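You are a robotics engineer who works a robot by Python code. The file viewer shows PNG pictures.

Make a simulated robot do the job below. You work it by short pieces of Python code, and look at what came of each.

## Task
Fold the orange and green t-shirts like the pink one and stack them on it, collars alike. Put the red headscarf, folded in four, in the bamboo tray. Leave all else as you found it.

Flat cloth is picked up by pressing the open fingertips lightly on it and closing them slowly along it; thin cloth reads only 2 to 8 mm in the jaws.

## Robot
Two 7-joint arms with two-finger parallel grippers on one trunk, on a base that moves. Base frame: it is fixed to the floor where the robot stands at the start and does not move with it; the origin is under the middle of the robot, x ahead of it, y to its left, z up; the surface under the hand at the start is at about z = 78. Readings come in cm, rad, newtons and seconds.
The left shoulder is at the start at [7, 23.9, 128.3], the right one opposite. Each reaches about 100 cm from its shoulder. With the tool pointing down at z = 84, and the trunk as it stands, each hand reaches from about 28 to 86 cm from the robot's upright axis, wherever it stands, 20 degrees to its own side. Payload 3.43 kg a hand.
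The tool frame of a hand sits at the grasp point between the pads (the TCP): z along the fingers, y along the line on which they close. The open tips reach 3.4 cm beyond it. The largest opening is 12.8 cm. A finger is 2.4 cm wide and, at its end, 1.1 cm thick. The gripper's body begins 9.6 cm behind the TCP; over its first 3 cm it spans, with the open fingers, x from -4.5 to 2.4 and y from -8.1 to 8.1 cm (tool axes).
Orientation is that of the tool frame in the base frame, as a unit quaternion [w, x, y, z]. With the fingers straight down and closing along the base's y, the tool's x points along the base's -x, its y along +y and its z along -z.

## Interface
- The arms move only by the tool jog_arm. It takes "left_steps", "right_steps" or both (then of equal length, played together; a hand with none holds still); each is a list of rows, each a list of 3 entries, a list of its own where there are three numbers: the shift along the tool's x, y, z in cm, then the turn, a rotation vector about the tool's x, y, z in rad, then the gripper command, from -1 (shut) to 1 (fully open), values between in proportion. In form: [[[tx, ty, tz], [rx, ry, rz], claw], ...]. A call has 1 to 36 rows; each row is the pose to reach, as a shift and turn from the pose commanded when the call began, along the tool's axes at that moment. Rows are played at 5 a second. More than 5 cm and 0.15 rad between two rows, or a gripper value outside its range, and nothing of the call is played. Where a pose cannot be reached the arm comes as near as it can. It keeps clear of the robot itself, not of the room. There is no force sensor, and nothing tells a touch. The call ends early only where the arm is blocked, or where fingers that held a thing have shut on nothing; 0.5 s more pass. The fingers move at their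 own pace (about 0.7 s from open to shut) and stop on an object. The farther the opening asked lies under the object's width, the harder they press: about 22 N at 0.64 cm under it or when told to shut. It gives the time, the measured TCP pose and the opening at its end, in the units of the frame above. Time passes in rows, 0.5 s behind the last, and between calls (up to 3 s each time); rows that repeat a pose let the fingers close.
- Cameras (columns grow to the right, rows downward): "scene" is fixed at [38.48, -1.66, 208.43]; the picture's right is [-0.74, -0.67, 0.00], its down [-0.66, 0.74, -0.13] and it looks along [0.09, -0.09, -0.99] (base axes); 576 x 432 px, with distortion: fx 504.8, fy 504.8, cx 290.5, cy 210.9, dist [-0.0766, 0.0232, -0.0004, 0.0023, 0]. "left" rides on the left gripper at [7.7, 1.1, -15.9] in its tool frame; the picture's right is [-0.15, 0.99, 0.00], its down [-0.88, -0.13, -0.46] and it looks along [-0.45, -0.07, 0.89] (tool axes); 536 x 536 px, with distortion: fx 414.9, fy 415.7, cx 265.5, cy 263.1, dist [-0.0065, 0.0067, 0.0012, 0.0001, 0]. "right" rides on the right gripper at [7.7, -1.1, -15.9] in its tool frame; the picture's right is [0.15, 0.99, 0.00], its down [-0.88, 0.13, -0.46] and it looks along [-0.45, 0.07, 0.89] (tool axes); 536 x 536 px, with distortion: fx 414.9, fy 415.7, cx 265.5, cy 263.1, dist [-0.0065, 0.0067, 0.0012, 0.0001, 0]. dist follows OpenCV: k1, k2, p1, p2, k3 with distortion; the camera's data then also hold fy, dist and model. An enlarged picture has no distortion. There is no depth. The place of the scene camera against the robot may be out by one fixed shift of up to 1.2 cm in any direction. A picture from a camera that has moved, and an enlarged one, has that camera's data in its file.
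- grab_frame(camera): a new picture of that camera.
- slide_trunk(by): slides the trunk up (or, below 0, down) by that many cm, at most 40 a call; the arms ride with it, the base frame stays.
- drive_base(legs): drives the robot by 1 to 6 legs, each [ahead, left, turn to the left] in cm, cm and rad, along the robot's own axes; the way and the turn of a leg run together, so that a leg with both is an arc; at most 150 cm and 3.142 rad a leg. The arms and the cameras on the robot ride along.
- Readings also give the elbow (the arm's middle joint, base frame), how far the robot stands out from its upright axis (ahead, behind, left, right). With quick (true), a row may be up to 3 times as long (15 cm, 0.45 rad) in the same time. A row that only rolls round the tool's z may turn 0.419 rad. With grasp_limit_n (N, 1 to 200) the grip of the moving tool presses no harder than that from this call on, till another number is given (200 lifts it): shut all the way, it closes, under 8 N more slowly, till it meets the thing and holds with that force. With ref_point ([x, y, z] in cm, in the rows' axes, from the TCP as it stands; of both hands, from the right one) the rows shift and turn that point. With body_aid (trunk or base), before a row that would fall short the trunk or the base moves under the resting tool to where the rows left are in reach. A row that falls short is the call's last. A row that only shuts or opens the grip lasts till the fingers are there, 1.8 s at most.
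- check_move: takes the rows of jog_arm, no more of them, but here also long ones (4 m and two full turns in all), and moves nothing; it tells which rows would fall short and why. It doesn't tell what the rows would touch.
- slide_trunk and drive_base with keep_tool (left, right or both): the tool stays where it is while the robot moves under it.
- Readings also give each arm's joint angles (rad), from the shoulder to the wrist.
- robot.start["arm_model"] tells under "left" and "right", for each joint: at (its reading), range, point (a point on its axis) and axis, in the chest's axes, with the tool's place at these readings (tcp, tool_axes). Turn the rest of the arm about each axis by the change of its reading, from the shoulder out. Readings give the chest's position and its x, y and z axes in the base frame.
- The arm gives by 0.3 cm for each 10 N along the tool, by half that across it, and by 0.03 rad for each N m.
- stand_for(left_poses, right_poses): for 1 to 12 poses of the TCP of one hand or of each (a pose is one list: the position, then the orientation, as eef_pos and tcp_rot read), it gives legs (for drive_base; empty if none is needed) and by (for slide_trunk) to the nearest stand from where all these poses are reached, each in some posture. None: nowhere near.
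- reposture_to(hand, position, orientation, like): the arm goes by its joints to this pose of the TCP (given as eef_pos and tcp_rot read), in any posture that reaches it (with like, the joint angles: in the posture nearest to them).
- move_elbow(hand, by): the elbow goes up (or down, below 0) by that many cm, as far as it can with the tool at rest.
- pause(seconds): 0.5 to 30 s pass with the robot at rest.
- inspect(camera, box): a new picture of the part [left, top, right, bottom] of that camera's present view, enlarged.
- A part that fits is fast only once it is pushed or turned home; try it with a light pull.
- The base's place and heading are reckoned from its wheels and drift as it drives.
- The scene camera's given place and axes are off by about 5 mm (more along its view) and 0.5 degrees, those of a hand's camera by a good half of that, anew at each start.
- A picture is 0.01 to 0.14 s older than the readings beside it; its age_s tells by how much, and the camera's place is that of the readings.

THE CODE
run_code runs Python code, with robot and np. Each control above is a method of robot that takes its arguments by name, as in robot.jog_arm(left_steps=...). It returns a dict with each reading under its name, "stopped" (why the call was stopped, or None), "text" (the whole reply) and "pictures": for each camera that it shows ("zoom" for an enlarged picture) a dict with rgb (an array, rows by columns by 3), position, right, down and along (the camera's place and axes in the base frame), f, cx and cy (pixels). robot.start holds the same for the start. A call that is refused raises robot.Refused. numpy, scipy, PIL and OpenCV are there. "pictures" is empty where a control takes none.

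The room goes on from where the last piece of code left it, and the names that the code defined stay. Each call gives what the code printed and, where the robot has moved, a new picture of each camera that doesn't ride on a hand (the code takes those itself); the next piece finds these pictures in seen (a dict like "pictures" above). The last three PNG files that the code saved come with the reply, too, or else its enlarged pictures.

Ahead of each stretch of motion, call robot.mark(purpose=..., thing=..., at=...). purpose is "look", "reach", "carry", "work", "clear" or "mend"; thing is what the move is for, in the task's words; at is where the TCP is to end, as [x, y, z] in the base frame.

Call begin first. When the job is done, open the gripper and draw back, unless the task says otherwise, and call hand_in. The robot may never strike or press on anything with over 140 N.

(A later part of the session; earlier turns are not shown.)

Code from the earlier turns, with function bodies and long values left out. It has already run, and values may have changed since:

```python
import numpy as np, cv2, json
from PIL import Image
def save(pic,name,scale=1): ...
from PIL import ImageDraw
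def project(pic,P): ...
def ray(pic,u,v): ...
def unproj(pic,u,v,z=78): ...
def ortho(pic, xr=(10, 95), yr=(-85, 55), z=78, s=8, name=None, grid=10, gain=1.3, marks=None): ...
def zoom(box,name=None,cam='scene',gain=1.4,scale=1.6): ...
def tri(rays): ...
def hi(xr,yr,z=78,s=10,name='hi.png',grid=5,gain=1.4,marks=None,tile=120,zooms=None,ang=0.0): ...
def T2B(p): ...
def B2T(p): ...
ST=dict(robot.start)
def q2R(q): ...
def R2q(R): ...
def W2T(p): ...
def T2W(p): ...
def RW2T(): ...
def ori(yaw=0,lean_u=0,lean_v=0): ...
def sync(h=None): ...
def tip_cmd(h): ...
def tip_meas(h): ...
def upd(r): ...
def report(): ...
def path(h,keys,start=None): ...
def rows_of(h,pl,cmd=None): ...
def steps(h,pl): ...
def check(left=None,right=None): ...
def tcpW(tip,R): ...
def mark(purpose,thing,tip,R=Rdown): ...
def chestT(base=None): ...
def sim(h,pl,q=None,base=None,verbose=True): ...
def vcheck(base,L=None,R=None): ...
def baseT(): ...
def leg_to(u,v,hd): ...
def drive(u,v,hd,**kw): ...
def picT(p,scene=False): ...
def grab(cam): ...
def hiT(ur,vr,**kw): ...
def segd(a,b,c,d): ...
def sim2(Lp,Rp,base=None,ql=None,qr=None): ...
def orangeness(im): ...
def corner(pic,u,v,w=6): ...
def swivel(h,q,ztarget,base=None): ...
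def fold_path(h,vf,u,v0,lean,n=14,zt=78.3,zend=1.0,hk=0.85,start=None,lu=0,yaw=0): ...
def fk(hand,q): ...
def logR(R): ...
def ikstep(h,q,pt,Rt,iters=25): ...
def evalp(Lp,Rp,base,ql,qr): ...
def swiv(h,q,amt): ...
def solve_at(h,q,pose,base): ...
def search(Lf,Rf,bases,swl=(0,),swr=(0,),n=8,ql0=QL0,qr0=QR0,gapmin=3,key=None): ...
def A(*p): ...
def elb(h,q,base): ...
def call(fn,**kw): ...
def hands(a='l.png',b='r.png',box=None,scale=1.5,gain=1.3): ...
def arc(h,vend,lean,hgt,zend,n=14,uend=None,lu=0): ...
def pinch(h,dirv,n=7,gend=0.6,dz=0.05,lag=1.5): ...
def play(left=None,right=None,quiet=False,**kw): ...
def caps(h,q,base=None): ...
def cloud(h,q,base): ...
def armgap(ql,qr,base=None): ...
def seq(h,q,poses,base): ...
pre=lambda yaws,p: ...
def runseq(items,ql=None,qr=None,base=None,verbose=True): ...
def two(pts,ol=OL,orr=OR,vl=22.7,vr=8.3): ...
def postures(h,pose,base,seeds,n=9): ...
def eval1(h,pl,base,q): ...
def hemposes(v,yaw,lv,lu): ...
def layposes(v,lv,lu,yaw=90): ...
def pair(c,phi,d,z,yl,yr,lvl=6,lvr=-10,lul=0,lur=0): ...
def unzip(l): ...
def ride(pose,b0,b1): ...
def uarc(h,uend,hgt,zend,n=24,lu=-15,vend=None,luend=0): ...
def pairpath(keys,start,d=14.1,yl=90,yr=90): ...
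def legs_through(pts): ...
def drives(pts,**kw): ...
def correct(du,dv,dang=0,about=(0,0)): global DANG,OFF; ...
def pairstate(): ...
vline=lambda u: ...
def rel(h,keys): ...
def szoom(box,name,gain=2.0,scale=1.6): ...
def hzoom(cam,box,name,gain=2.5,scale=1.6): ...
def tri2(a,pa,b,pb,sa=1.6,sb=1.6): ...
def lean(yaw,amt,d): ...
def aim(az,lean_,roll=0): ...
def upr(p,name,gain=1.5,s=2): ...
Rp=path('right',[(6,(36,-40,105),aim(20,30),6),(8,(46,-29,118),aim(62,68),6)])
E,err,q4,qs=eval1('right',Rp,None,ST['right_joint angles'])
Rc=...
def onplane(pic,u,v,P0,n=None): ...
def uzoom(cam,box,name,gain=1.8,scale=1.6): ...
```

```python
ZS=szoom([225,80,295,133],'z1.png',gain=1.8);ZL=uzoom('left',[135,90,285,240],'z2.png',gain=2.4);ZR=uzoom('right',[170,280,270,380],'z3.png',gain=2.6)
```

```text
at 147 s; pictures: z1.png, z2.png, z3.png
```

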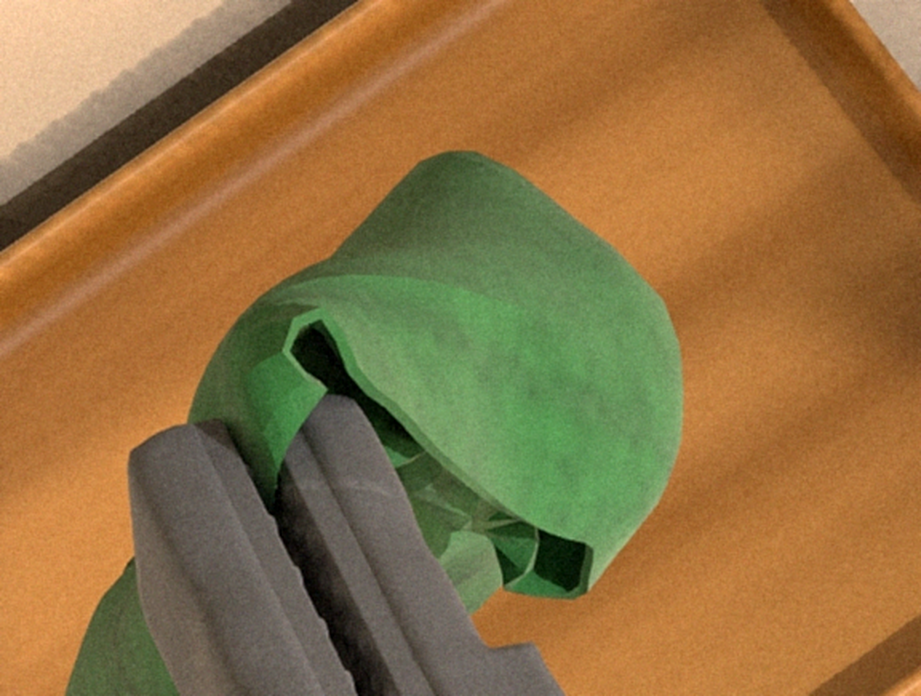

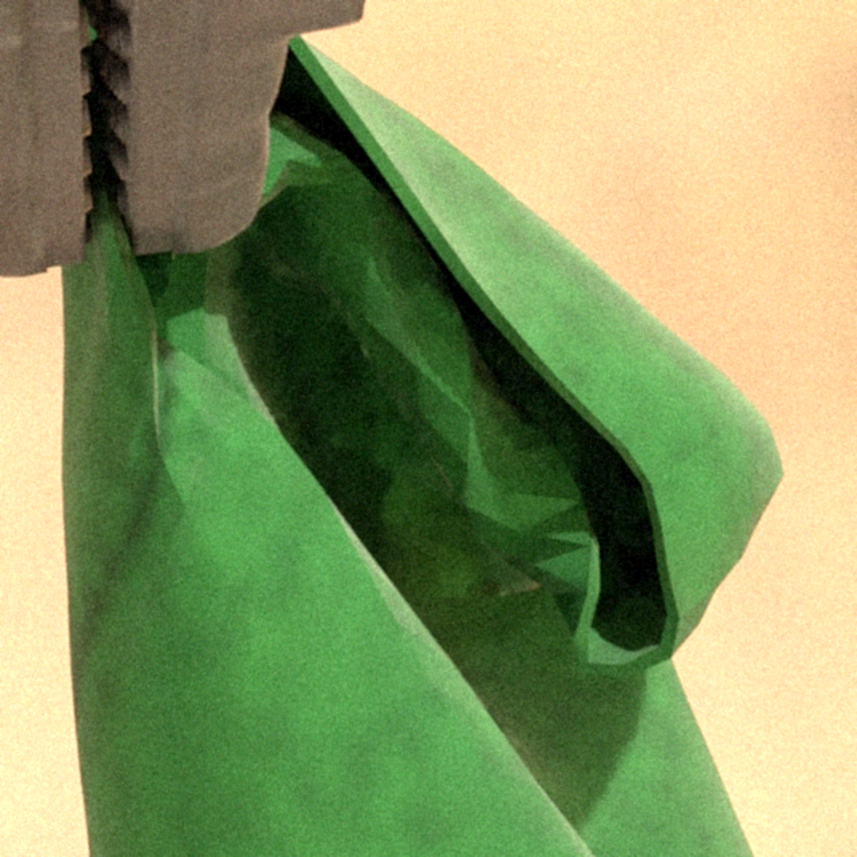

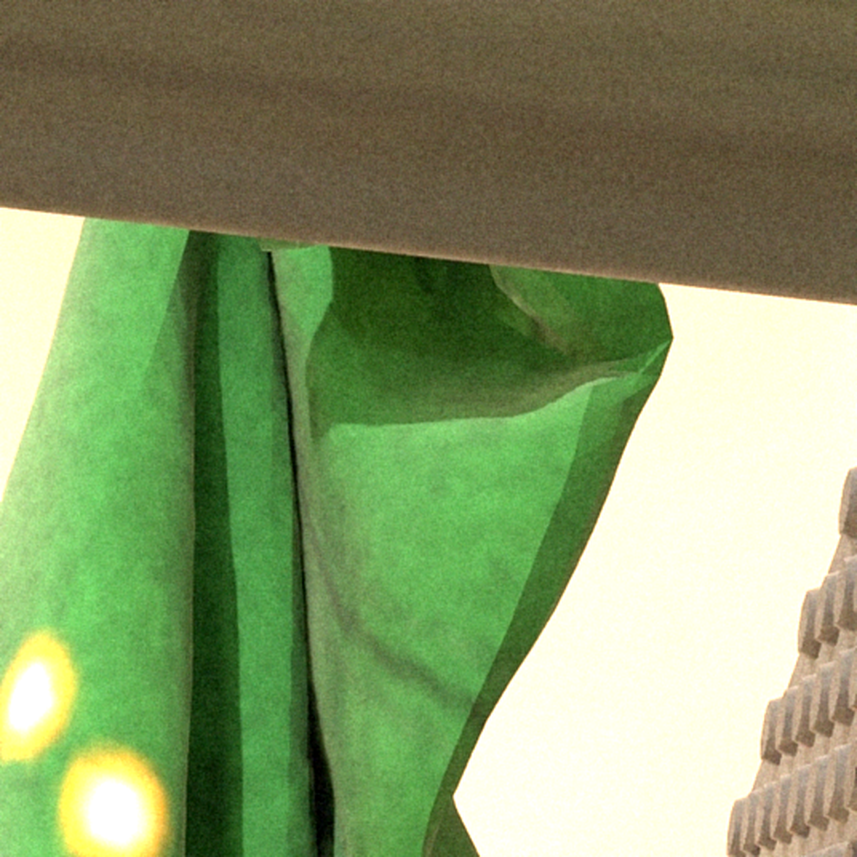

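```python
p,R=tip_meas('left');print(p,R.round(2))
print('tip seen',unproj(ZS,262/1.6,415/1.6,p[2]+1.0).round(2),'expected top corner',(p-1.2*R[:,0]).round(2))
def fl(pic,x,y,s=1.6): H_,W_=pic['rgb'].shape[:2]; return (W_-0.5-x/s,H_-0.5-y/s)
def rayz(pic,x,y,s=1.6,flip=False):
    u,v=fl(pic,x,y,s) if flip else (x/s,y/s); return (pic['position'],ray(pic,u,v))
dS_=(p-1.2*R[:,0])-unproj(ZS,262/1.6,415/1.6,(p-1.2*R[:,0])[2]); print('scene->hand offset',dS_.round(2))
ZS2=dict(ZS);ZS2['position']=ZS['position']+dS_
print('corner',tri([rayz(ZS2,582,597),rayz(ZL,655,662,flip=True)]))
print('opening bend',tri([rayz(ZS2,590,545),rayz(ZL,648,485,flip=True)]))
print('bulge',tri([rayz(ZS2,682,400),rayz(ZL,782,470,flip=True)]))
print('outer point',tri([rayz(ZS2,460,152),rayz(ZR,672,338,flip=True)]),tri([rayz(ZS2,665,305),rayz(ZR,672,338,flip=True)]))
print('corner R',tri([rayz(ZS2,560,597),rayz(ZR,290,248,flip=True)]))
```

```text
[ 59.17019623  -2.36920077 138.97689961] [[-0.4   0.31  0.86]
 [ 0.32  0.93 -0.18]
 [-0.86  0.2  -0.47]]
tip seen [ 60.27  -2.31 139.98] expected top corner [ 59.65  -2.75 140.01]
scene->hand offset [-0.61 -0.44  0.  ]
corner (array([ 58.0824845 ,  -5.241912  , 132.51628487]), [0.21, 0.21])
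opening bend (array([ 58.06924067,  -5.58786311, 134.01383209]), [0.08, 0.08])
bulge (array([ 59.13188226,  -7.65182393, 133.07190555]), [0.1, 0.1])
outer point (array([ 63.38534105,  -7.5411202 , 132.34879262]), [0.0, 0.0]) (array([ 61.38891624,  -9.14917452, 131.32225883]), [0.86, 0.86])
corner R (array([ 58.28634648,  -5.31417199, 132.76726364]), [0.24, 0.24])
at 147 s; pictures: none, as the robot has not moved
```

```python
def frame(z,x):
    z=A(*z);z/=np.linalg.norm(z);x=A(*x);x=x-z*(x@z);x/=np.linalg.norm(x);return np.c_[x,np.cross(z,x),z]
el=np.radians(20);az=np.radians(68)
RG=frame((np.cos(el)*np.cos(az),np.cos(el)*np.sin(az),np.sin(el)),(-0.93,0.37,0));print(RG.round(2))
G=A(59.6,-5.3,134.2)
Rp=path('right',[(14,G-9*RG[:,2],RG,5.0)])
R2=path('right',[(6,G,RG,4.6)],start=Rp[-1])
E,err,q4,qs=eval1('right',Rp+R2,None,ST['right_joint angles']);print(E[::3].round(0),err,np.array(qs)[::2].round(2),steps('right',Rp),armgap(ST['left_joint angles'],qs[-1]))
check(None,Rp+R2)
```

```text
[[-0.93 -0.13  0.35]
 [ 0.37 -0.32  0.87]
 [ 0.    0.94  0.34]]
[[  7. -69. 129.]
 [ 11. -66. 127.]
 [ 13. -62. 125.]
 [ 15. -56. 122.]
 [ 16. -51. 120.]
 [ 17. -47. 120.]
 [ 19. -44. 121.]] 0.0027145965267211226 [[ 1.06  0.72 -1.26  1.68  2.09 -0.58 -0.85]
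 [ 1.04  0.64 -1.2   1.57  2.25 -0.66 -0.81]
 [ 1.02  0.56 -1.15  1.47  2.39 -0.73 -0.74]
 [ 1.01  0.48 -1.12  1.38  2.52 -0.77 -0.65]
 [ 0.97  0.39 -1.04  1.3   2.57 -0.79 -0.52]
 [ 0.93  0.31 -0.98  1.25  2.62 -0.79 -0.39]
 [ 0.88  0.21 -0.89  1.22  2.62 -0.76 -0.22]
 [ 0.87  0.14 -0.85  1.19  2.61 -0.72 -0.14]
 [ 0.9   0.09 -0.86  1.15  2.6  -0.7  -0.15]
 [ 0.93  0.03 -0.87  1.1   2.6  -0.69 -0.15]] (1.59, 0.122) 4.295827689588594
every row is in reach {'right': (1.59, 0.122)}
at 147 s; pictures: scene
```

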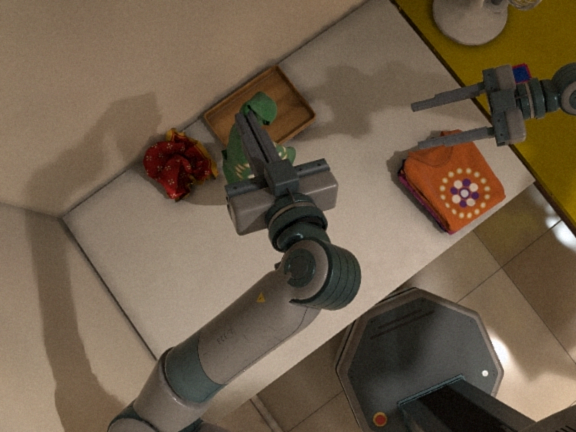

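```python
mark('reach','green t-shirt',G,RG)
play(None,Rp)
def rotimg(p,name,gain=1.8,s=1.7,marks=()):
    """save picture turned so that world up is up"""
    im=np.clip(p['rgb']*gain,0,255).astype(np.uint8); I=Image.fromarray(im).resize((int(im.shape[1]*s),int(im.shape[0]*s)),Image.LANCZOS); D=ImageDraw.Draw(I)
    for m in marks:
        u,v=project(p,A(*m))*s; D.ellipse([u-4,v-4,u+4,v+4],outline=(255,0,0),width=2)
    a=np.degrees(np.arctan2(p['right'][2],-p['down'][2])); k=int(round(a/90))%4
    I.rotate(90*k,expand=True).save(name); return k
Rc=grab('right');Lc=grab('left')
y=RG[:,1];x=RG[:,0]
print(rotimg(Rc,'r.png',marks=[G,G+2.3*y,G-2.3*y,(58.1,-5.3,132.6),(63.4,-7.5,132.3),(59.1,-7.65,133.1)]))
rotimg(Lc,'l.png',marks=[G,G+2.3*y,G-2.3*y])
```

```text
t 150.9 stopped None base [-17.99, -6.98, -0.451] chest z 145.15
left tip [ 59.22  -2.28 138.94] err [ 0.01  0.14 -0.01] rot err 0.002 open 0.24 elbow [ 30.9  32.6 136.9] q [1.22, 0.86, -0.894, 2.218, 0.599, -1.588, 0.827]
right tip [ 56.44 -13.11 131.18] err [0.01 0.04 0.06] rot err 0.002 open 5.1 elbow [ 14.9 -48.1 117.4] q [0.808, 0.131, -0.738, 1.236, 2.449, -0.761, -0.044]
1
at 151 s; pictures: scene, r.png, l.png
```

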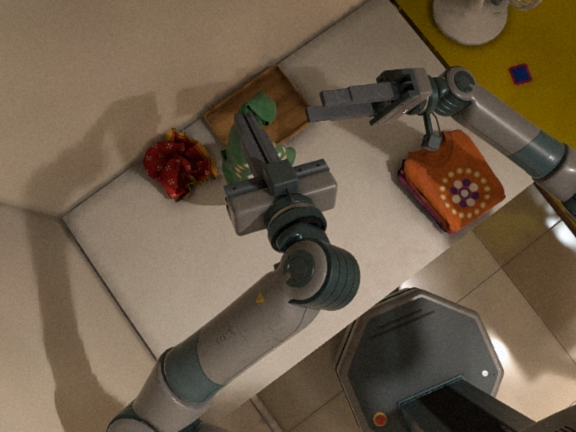

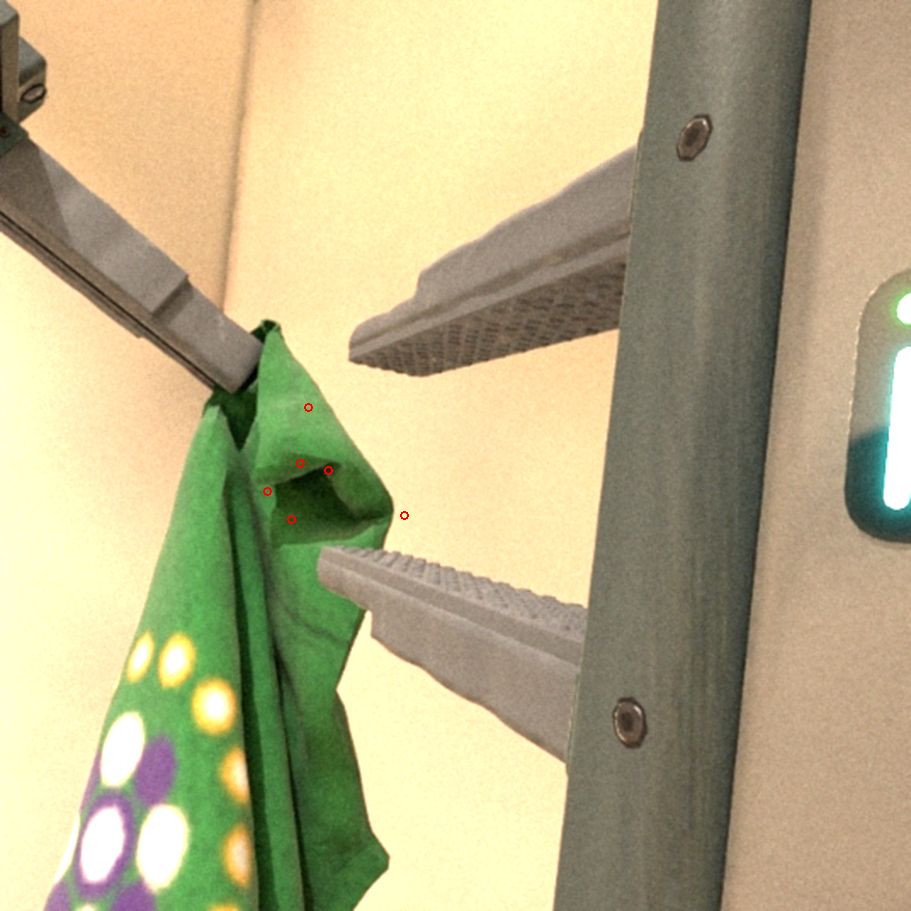

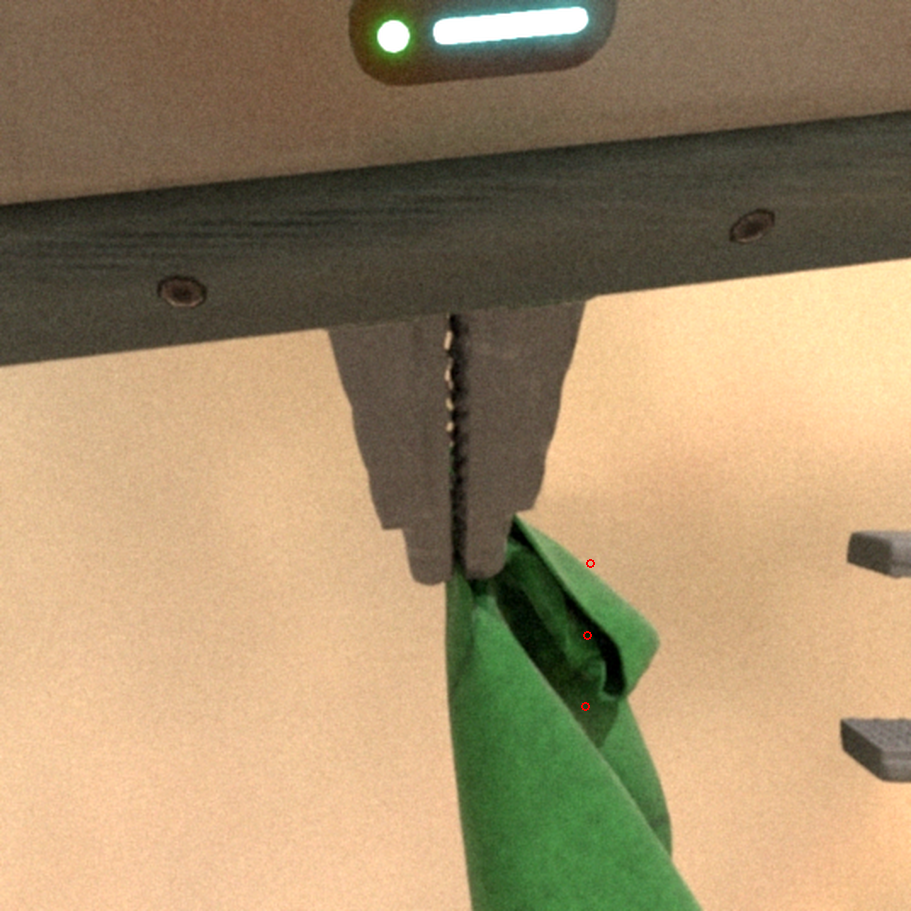

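```python
G=A(59.2,-5.15,134.1)
Rp=path('right',[(7,G,RG,5.0),(1,None,None,5.0),(5,None,None,0.4),(2,None,None,0)])
play(None,Rp)
Rc=grab('right');Lc=grab('left');rotimg(Rc,'r.png');rotimg(Lc,'l.png')
```

```text
t 159.9 stopped None base [-17.99, -6.98, -0.451] chest z 145.16
left tip [ 59.23  -2.27 138.92] err [ 0.02  0.15 -0.03] rot err 0.002 open 0.24 elbow [ 31.   32.6 136.9] q [1.222, 0.86, -0.894, 2.218, 0.599, -1.59, 0.827]
right tip [ 59.25  -5.11 134.19] err [0.05 0.04 0.09] rot err 0.005 open 0.32 elbow [ 18.6 -42.1 120.1] q [0.888, -0.023, -0.768, 1.115, 2.416, -0.7, -0.049]
at 160 s; pictures: scene, r.png, l.png
```

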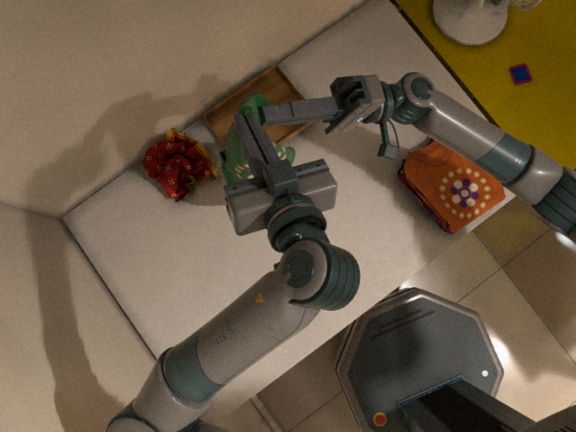

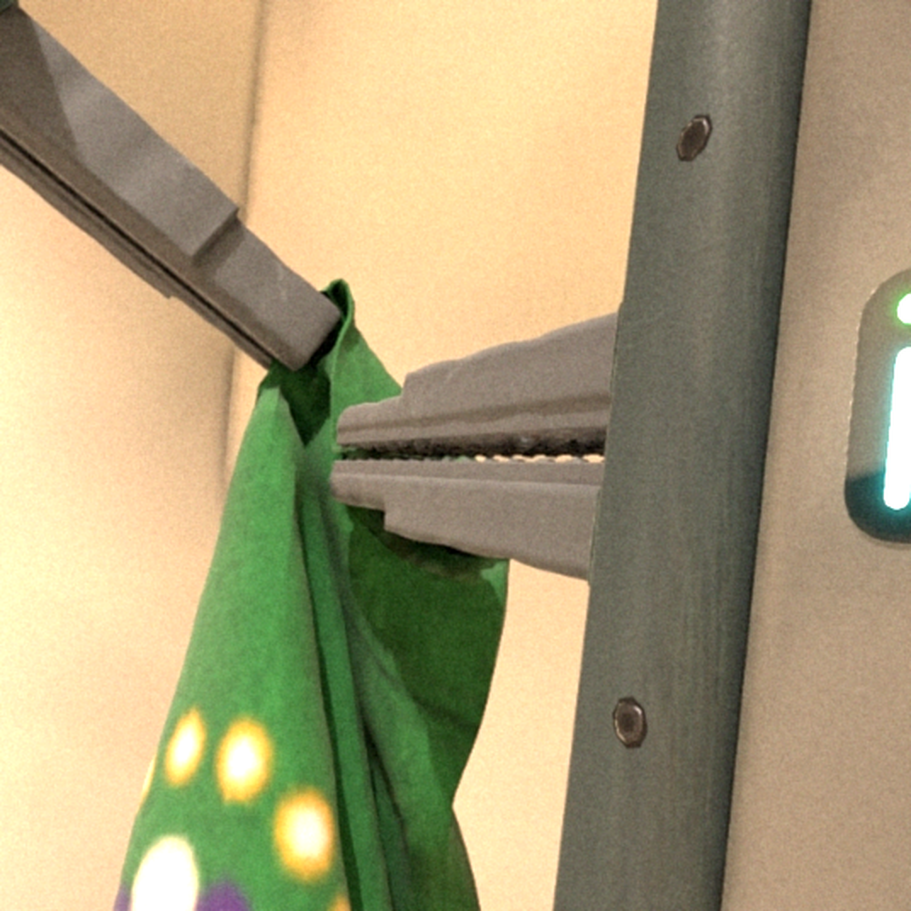

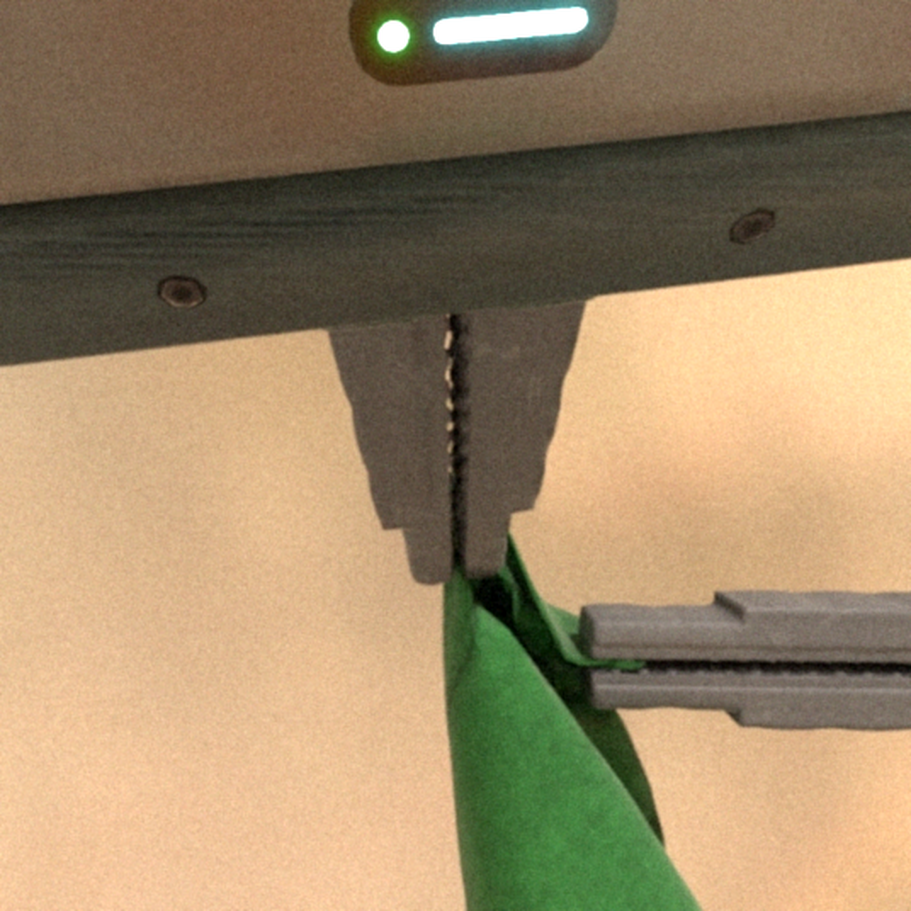

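```python
RL=tip_cmd('left')[1]
RH1=frame((0.62,0.77,-0.15),(-0.78,0.62,0))
Lp=path('left',[(5,(58,1.2,134.5),None,0),(3,(57,2.5,134.5),None,5),(5,(50,9,128),aim(-15,62),5.5),(12,(38,8,104),aim(-18,62),6)])
Rp=path('right',[(5,(59.2,-5.0,138),None,0),(4,None,None,0),(16,(60,-6,150),RH1,0)])
for h,pl in (('left',Lp),('right',Rp)):
    E,err,q4,qs=eval1(h,pl,None,ST[h+'_joint angles']);print(h,E[::3].round(0),err,'\n',np.array(qs)[::4].round(2),steps(h,pl))
print(evalp(Lp,Rp,None,ST['left_joint angles'],ST['right_joint angles'])[0]);check(Lp,Rp)
```

```text
left [[ 31.  34. 136.]
 [ 28.  36. 135.]
 [ 27.  37. 133.]
 [ 25.  32. 122.]
 [ 19.  22. 111.]
 [ 14.  13. 106.]
 [  6.   7. 103.]
 [ -8.  17. 103.]
 [-14.  30. 108.]] 0.30210180821622096 
 [[ 1.19  0.88 -0.9   2.22  0.58 -1.56  0.83]
 [ 1.1   0.97 -0.9   2.27  0.55 -1.48  0.85]
 [ 0.83  0.86 -0.49  2.27  0.57 -1.57  0.64]
 [ 0.44  0.41  0.27  2.27  0.59 -1.72  0.07]
 [ 0.33  0.03  0.62  2.27  0.57 -1.71 -0.45]
 [-0.07  0.01  0.55  2.27  0.71 -1.25 -0.51]
 [-0.45  0.39  0.1   2.27  0.29 -0.67  0.14]] (2.9, 0.042)
right [[ 19. -42. 121.]
 [ 20. -43. 122.]
 [ 20. -43. 122.]
 [ 20. -44. 122.]
 [ 21. -47. 125.]
 [ 22. -51. 131.]
 [ 23. -54. 140.]
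 [ 23. -54. 151.]
 [ 22. -52. 160.]] 0.002720655508155882 
 [[ 0.9  -0.02 -0.77  1.11  2.42 -0.7  -0.04]
 [ 0.94 -0.01 -0.79  1.15  2.41 -0.65  0.02]
 [ 0.94 -0.01 -0.79  1.15  2.41 -0.65  0.02]
 [ 1.03  0.1  -0.96  1.31  2.33 -0.42  0.25]
 [ 1.27  0.22 -1.26  1.43  2.29 -0.17  0.56]
 [ 1.63  0.26 -1.65  1.5   2.41  0.05  0.81]
 [ 1.96  0.21 -1.92  1.52  2.62  0.09  0.94]] (1.43, 0.036)
{'ev': 36.9, 'err': 0.302, 'gap': 2.4, 'q4': 1.11}
left hand would fall short: row 15, 16, 17, 18, 19, 20, 21, 22, 23, 24 (row 15: joint 4 at its end (1 is at the shoulder); short by 1.9 cm and 0.0 rad; another posture of the arm reaches the last pose; with body_aid the robot looks for a place from which the rows are in reach) {'left': (2.9, 0.042), 'right': (1.43, 0.036)}
at 160 s; pictures: scene
```

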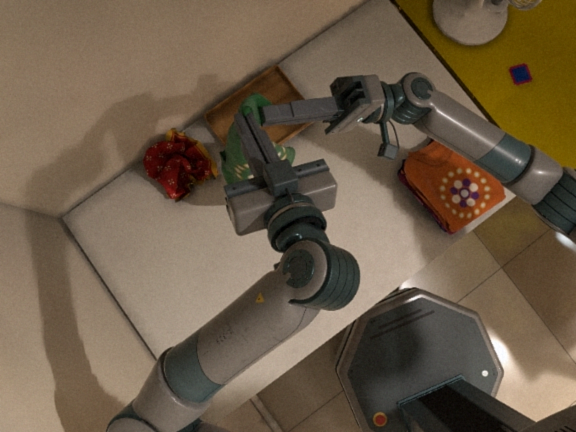

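```python
def azel(az,el): az,el=np.radians([az,el]); return (np.cos(el)*np.cos(az),np.cos(el)*np.sin(az),np.sin(el))
RH1=frame(azel(78,-5),(-0.98,0.2,0))
Lp=path('left',[(5,(59,1.4,134.5),None,0),(3,(59,3,134.5),None,5),(5,(59,10,126),aim(-24,55),5.5),(12,(48,14,103),aim(-38,62),6)])
Rp=path('right',[(5,(59.2,-5.0,138),None,0),(4,None,None,0),(16,(60,-7,149),RH1,0)])
for h,pl in (('left',Lp),('right',Rp)):
    E,err,q4,qs=eval1(h,pl,None,ST[h+'_joint angles']);print(h,E[::3].round(0),err,'\n',np.array(qs)[::4].round(2),steps(h,pl))
print(evalp(Lp,Rp,None,ST['left_joint angles'],ST['right_joint angles'])[0]);check(Lp,Rp)
```

```text
left [[ 31.  34. 136.]
 [ 28.  36. 135.]
 [ 27.  38. 135.]
 [ 23.  42. 136.]
 [ 18.  46. 137.]
 [ 16.  47. 137.]
 [ 13.  48. 137.]
 [ 11.  49. 135.]
 [  7.  49. 131.]] 0.002805374447200607 
 [[ 1.19  0.88 -0.9   2.22  0.58 -1.55  0.83]
 [ 1.1   0.97 -0.9   2.24  0.55 -1.46  0.84]
 [ 1.07  1.05 -0.86  2.23  0.63 -1.36  0.82]
 [ 0.88  1.26 -0.84  2.11  0.83 -0.95  0.75]
 [ 0.67  1.34 -0.88  2.07  0.7  -0.62  0.76]
 [ 0.39  1.38 -0.85  2.03  0.36 -0.35  0.96]
 [-0.1   1.28 -0.53  1.97 -0.12 -0.16  1.21]] (2.74, 0.049)
right [[ 19. -42. 121.]
 [ 20. -43. 122.]
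 [ 20. -43. 122.]
 [ 20. -43. 122.]
 [ 21. -45. 125.]
 [ 23. -47. 128.]
 [ 24. -48. 132.]
 [ 25. -49. 137.]
 [ 26. -48. 142.]] 0.0014284489351270482 
 [[ 0.9  -0.02 -0.77  1.11  2.42 -0.7  -0.04]
 [ 0.94 -0.01 -0.79  1.15  2.41 -0.65  0.02]
 [ 0.94 -0.01 -0.79  1.15  2.41 -0.65  0.02]
 [ 1.04  0.05 -0.88  1.16  2.38 -0.65  0.15]
 [ 1.16  0.09 -0.97  1.15  2.36 -0.68  0.29]
 [ 1.3   0.11 -1.03  1.1   2.35 -0.76  0.41]
 [ 1.45  0.1  -1.08  1.    2.36 -0.88  0.51]] (1.33, 0.029)
{'ev': 49.1, 'err': 0.003, 'gap': 2.4, 'q4': 1.0}
every row is in reach {'left': (2.74, 0.049), 'right': (1.33, 0.029)}
at 160 s; pictures: scene
```

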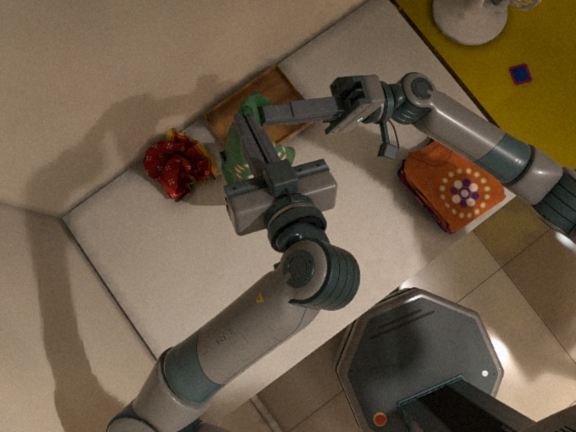

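```python
Lp=path('left',[(5,(59,1.4,134.5),None,0),(3,(59,2.2,134.5),None,5),(5,(59.5,4,127),aim(-12,62),5.5)])
Rp=path('right',[(5,(59.2,-5.0,138),None,0),(4,None,None,0),(4,(59.5,-8,141),RG,0)])
m,ql,qr=runseq([('move',Lp,Rp)])
for amt in (-1,-2,-3):
    q=swiv('left',ql,amt);print(amt,elb('left',q,None),q.round(2))
L2=path('left',[(12,(48,13,103),aim(-36,55),6)],start=Lp[-1])
E,err,q4,qs=eval1('left',L2,None,swiv('left',ql,-3));print(E[::3].round(0),err,np.array(qs)[::3].round(2))
```

```text
move {'ev': 39.2, 'err': 0.002, 'gap': 2.6, 'q4': 1.09} L [ 23.7  39.2 131.3] [ 0.88  1.02 -0.86  2.21  0.41 -1.28  1.07] R [ 20.  -44.9 123.6] [ 0.98  0.04 -0.78  1.16  2.42 -0.66  0.08]
-1 [ 21.7  29.8 117.1] [ 0.54  0.66 -0.26  2.21  0.36 -1.48  0.58]
-2 [ 20.2   9.  109.8] [ 0.52  0.1   0.2   2.21  0.16 -1.67 -0.08]
-3 [ 20.2  10.4 109.8] [ 0.51  0.14  0.17  2.21  0.18 -1.66 -0.04]
[[ 19.  12. 109.]
 [ 13.  15. 106.]
 [  7.  19. 105.]
 [  2.  22. 104.]] 6.903358173384072e-06 [[ 0.46  0.15  0.2   2.23  0.24 -1.64 -0.07]
 [ 0.3   0.2   0.3   2.24  0.43 -1.55 -0.17]
 [ 0.14  0.24  0.38  2.19  0.62 -1.45 -0.3 ]
 [ 0.01  0.28  0.44  2.11  0.79 -1.35 -0.47]]
at 160 s; pictures: none, as the robot has not moved
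```

```python
RH1=frame(azel(74,5),(-0.96,0.28,0))
Lp=path('left',[(5,(59.3,-1.0,135.3),None,0),(3,(59.3,-0.5,135.3),None,5),(9,(60,0,129),aim(-12,62),5.5)])
Rp=path('right',[(5,(59.2,-7.6,138.2),None,0),(3,None,None,0),(9,(59,-15,148),RH1,0)])
m,ql,qr=runseq([('move',Lp,Rp)]);check(Lp,Rp)
mark('work','green t-shirt',Rp[-1][0],RH1)
if m['ev']<37 and m['err']<0.1:
    if play(Lp,Rp):
        call('move_elbow',hand='left',by=-22)
Rc=grab('right');Lc=grab('left');rotimg(Rc,'r.png');rotimg(Lc,'l.png')
```

```text
move {'ev': 35.4, 'err': 0.002, 'gap': 2.8, 'q4': 1.09} L [ 26.9  35.4 130.7] [ 0.96  0.91 -0.88  2.19  0.41 -1.39  1.06] R [ 22.  -53.6 135.2] [ 1.28  0.23 -0.95  1.16  2.4  -0.82  0.42]
every row is in reach {'left': (1.19, 0.025), 'right': (2.4, 0.031)}
t 163.9 stopped None base [-17.99, -6.98, -0.451] chest z 145.11
left tip [6.0060e+01 1.2000e-01 1.2901e+02] err [0.06 0.12 0.01] rot err 0.004 open 5.35 elbow [ 26.7  35.6 130.9] q [0.956, 0.927, -0.876, 2.218, 0.412, -1.4, 1.065]
right tip [ 59.04 -15.01 148.09] err [ 0.04 -0.01  0.09] rot err 0.002 open 0.32 elbow [ 22.  -54.4 134.9] q [1.281, 0.244, -0.942, 1.203, 2.382, -0.798, 0.447]
t 166.1 stopped None base [-17.99, -6.98, -0.451] chest z 145.1
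left tip [ 6.0030e+01 -2.0000e-02  1.2902e+02] err [0. 0. 0.] rot err 0.0 open 5.35 elbow [ 22.7  13.9 112.1] q [0.574, 0.253, -0.026, 2.217, 0.182, -1.688, 0.187]
right tip [ 59.   -15.14 148.1 ] err [0. 0. 0.] rot err 0.0 open 0.32 elbow [ 22.  -54.3 134.9] q [1.281, 0.244, -0.942, 1.204, 2.382, -0.796, 0.447]
at 167 s; pictures: scene, r.png, l.png
```

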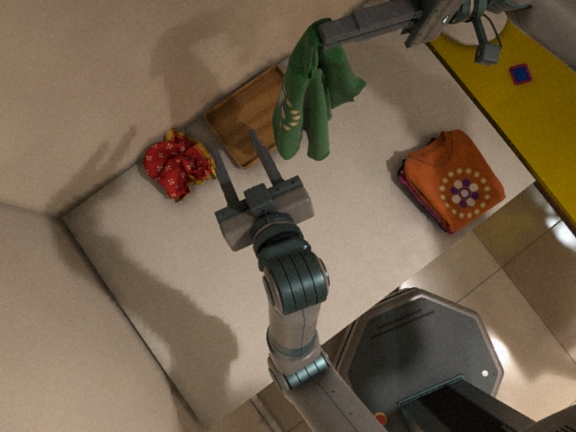

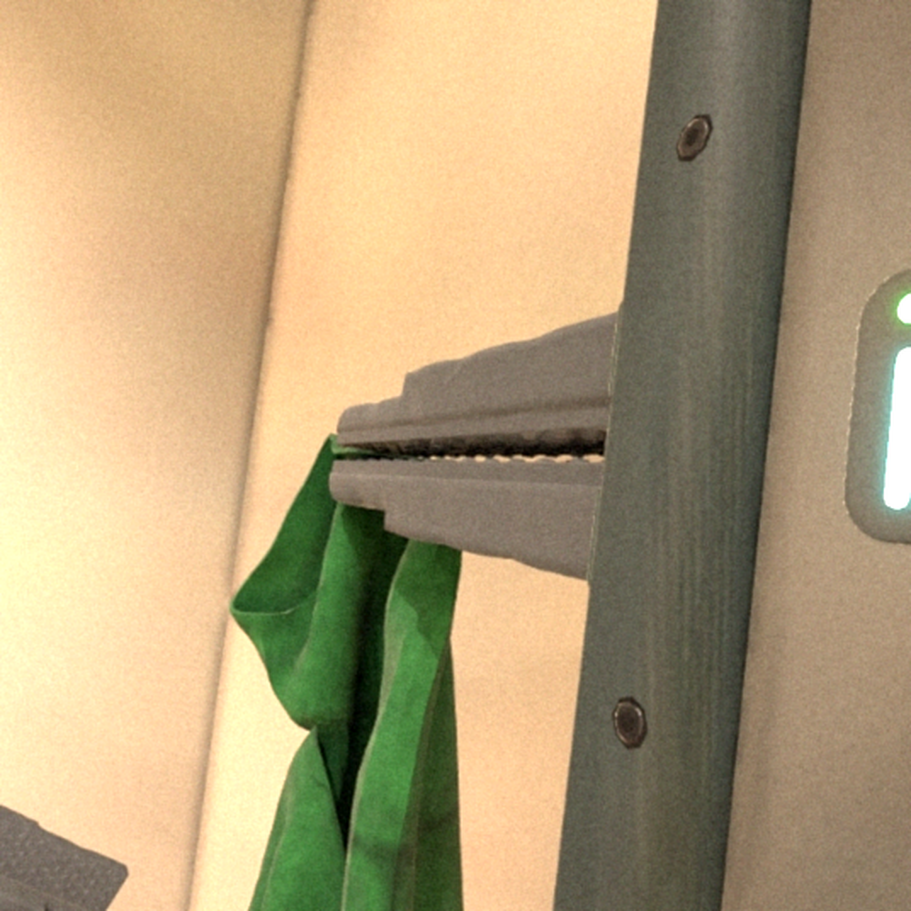

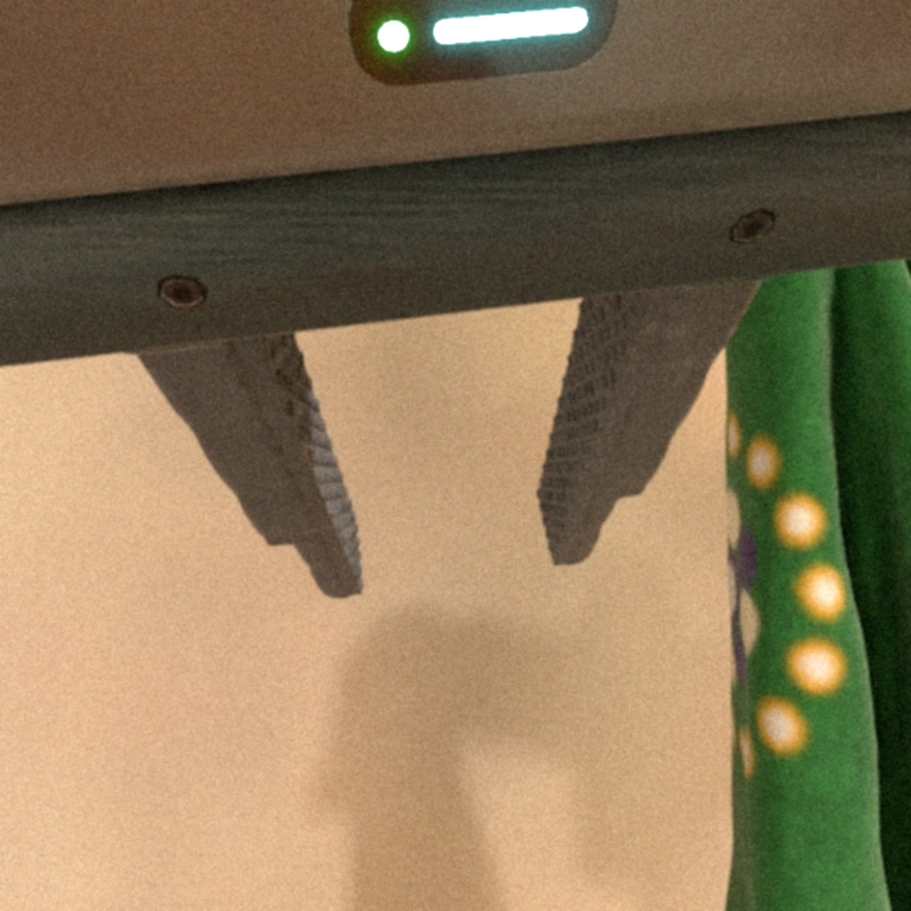

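```python
Lp=path('left',[(12,(47,2,102),aim(-46,58),6)])
E,err,q4,qs=eval1('left',Lp,None,ST['left_joint angles']);print(E[::3].round(0),err,np.array(qs)[::3].round(2))
mark('reach','green t-shirt',Lp[-1][0],Lp[-1][1])
if E[:,1].max()<36 and err<0.1:
    play(Lp,None)
Lc=grab('left');rotimg(Lc,'l.png',s=2)
ZS=szoom([250,10,390,170],'z1.png',gain=1.8)
```

```text
[[ 21.  15. 111.]
 [ 14.  19. 107.]
 [  8.  23. 106.]
 [  3.  27. 106.]] 1.736186632066348e-05 [[ 0.51  0.27 -0.01  2.22  0.24 -1.63  0.16]
 [ 0.31  0.32  0.06  2.24  0.42 -1.47  0.05]
 [ 0.13  0.38  0.1   2.2   0.6  -1.28 -0.1 ]
 [-0.02  0.44  0.11  2.12  0.8  -1.1  -0.3 ]]
t 169.6 stopped None base [-17.99, -6.98, -0.451] chest z 145.09
left tip [ 46.94   2.12 101.97] err [-0.06  0.12 -0.03] rot err 0.008 open 5.94 elbow [ -0.3  28.9 107. ] q [-0.103, 0.469, 0.106, 2.051, 0.932, -1.007, -0.468]
right tip [ 59.01 -14.97 148.11] err [0.01 0.17 0.01] rot err 0.003 open 0.32 elbow [ 22.1 -54.3 134.9] q [1.281, 0.243, -0.941, 1.197, 2.384, -0.799, 0.443]
at 170 s; pictures: scene, l.png, z1.png
```

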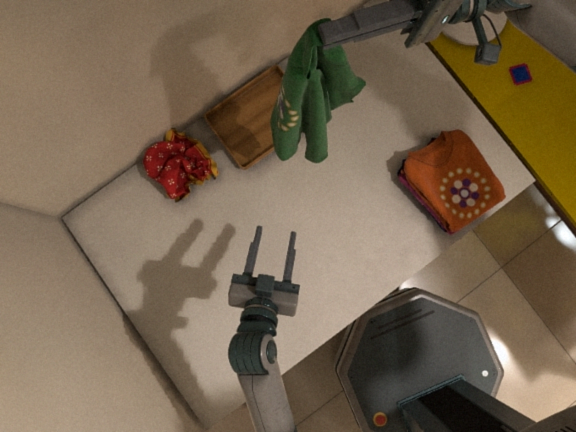

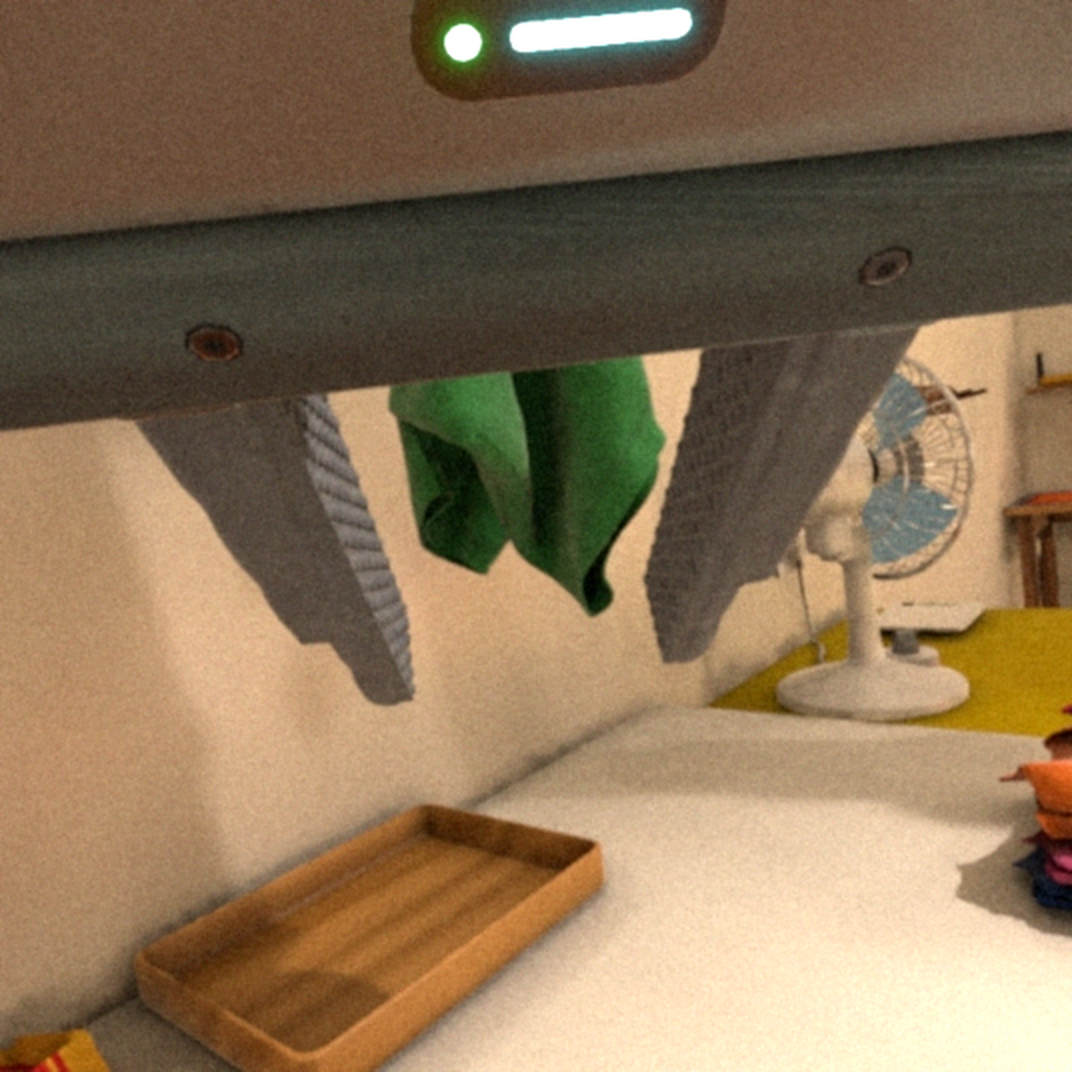

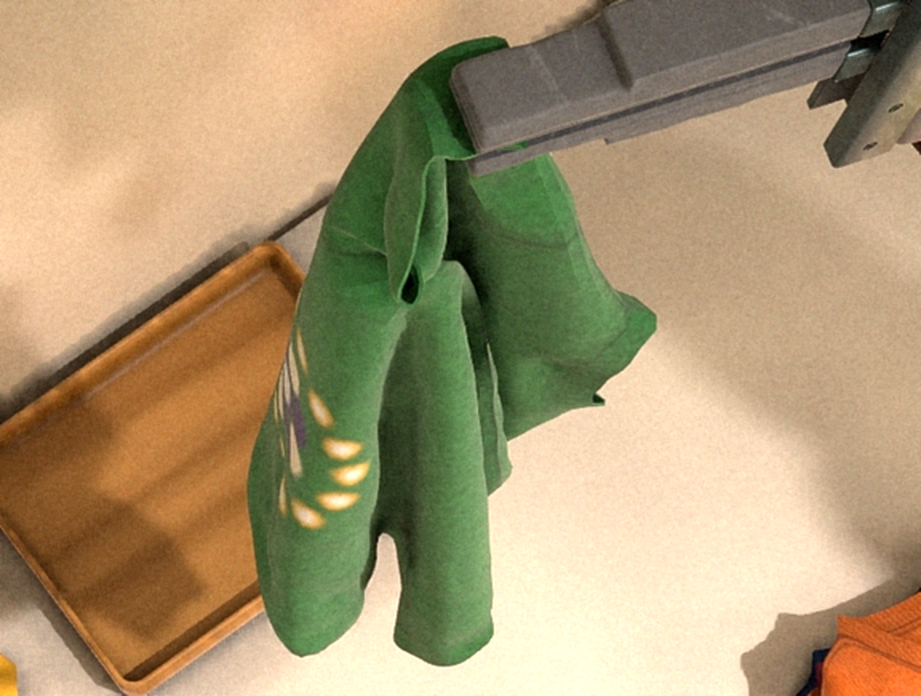

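```python
ZL1=uzoom('left',[195,215,355,375],'z1.png',gain=2.6);Lprev=Lc
uzoom('left',[0,70,110,190],'z2.png',gain=1.6)
for nm,(x,y) in dict(s1=(487,573),s2=(420,545),arm=(392,405),hem=(598,614)).items(): print(nm,onplane(Lc,535.5-x/2,535.5-y/2,(60,-15,0)).round(1))
```

```text
s1 [ 63.  -12.6 100.8]
s2 [ 65.4 -10.6 102.7]
arm [ 65.8 -10.3 109.8]
hem [ 58.8 -16.   98. ]
at 170 s; pictures: z1.png, z2.png
```

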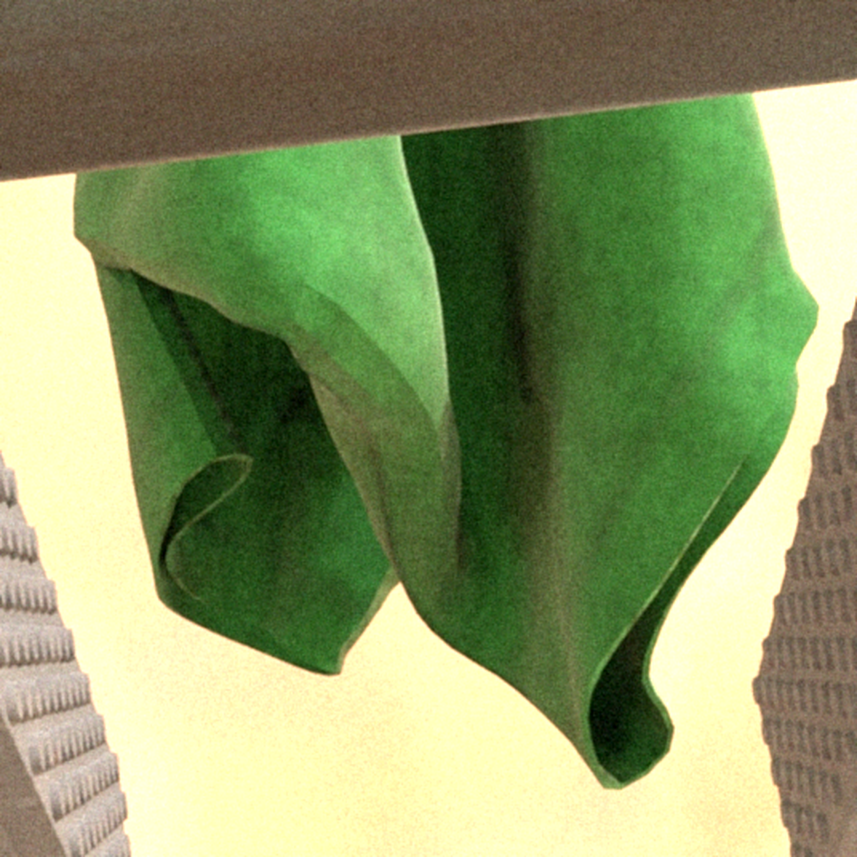

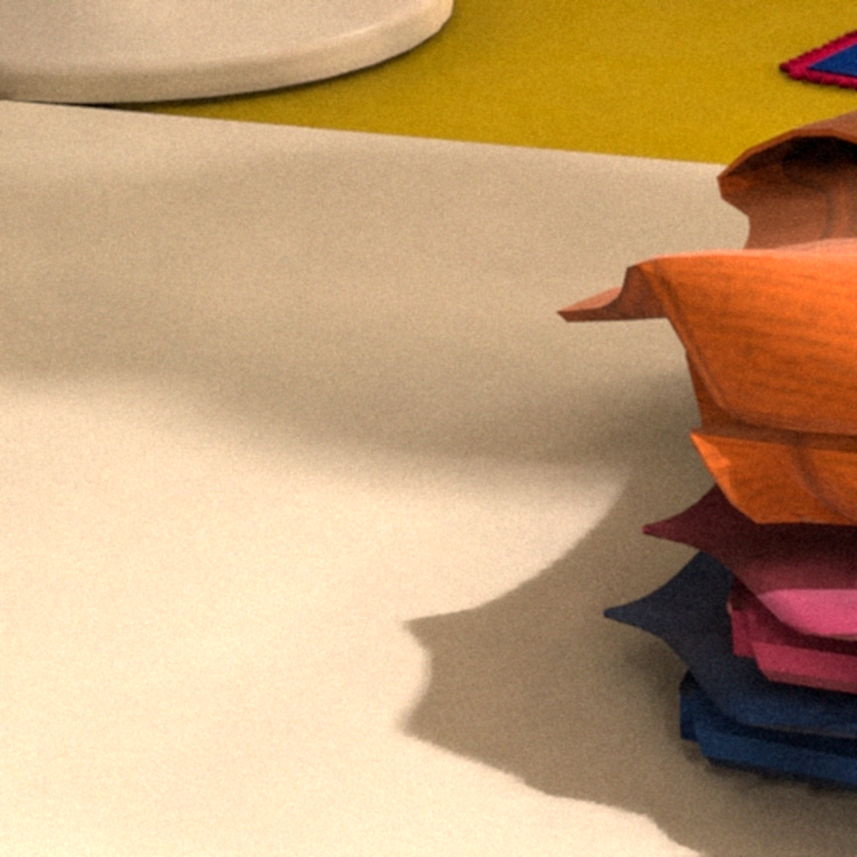

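```python
Lp=path('left',[(8,(59,-2,98.5),aim(-66,66),5)])
E,err,q4,qs=eval1('left',Lp,None,ST['left_joint angles']);print(E[::3].round(0),err,np.array(qs)[::3].round(2))
mark('reach','green t-shirt',Lp[-1][0],Lp[-1][1])
if E[:,1].max()<36.5 and err<0.1:
    play(Lp,None)
Lc=grab('left');rotimg(Lc,'l.png',s=2)
```

```text
[[  2.  29. 107.]
 [  7.  29. 108.]
 [ 13.  26. 109.]] 3.0087604195728796e-05 [[-0.05  0.49  0.07  1.96  1.01 -0.98 -0.55]
 [ 0.1   0.52 -0.    1.72  1.25 -0.96 -0.82]
 [ 0.27  0.5  -0.05  1.42  1.46 -1.02 -1.13]]
t 172.7 stopped None base [-17.99, -6.98, -0.451] chest z 145.11
left tip [59.03 -1.82 98.45] err [ 0.03  0.18 -0.05] rot err 0.007 open 5.05 elbow [ 14.8  25.  110. ] q [0.316, 0.478, -0.045, 1.332, 1.506, -1.07, -1.22]
right tip [ 59.02 -15.   148.07] err [ 0.01  0.14 -0.03] rot err 0.0 open 0.32 elbow [ 22.  -54.4 134.9] q [1.279, 0.244, -0.942, 1.204, 2.382, -0.798, 0.445]
at 173 s; pictures: scene, l.png
```

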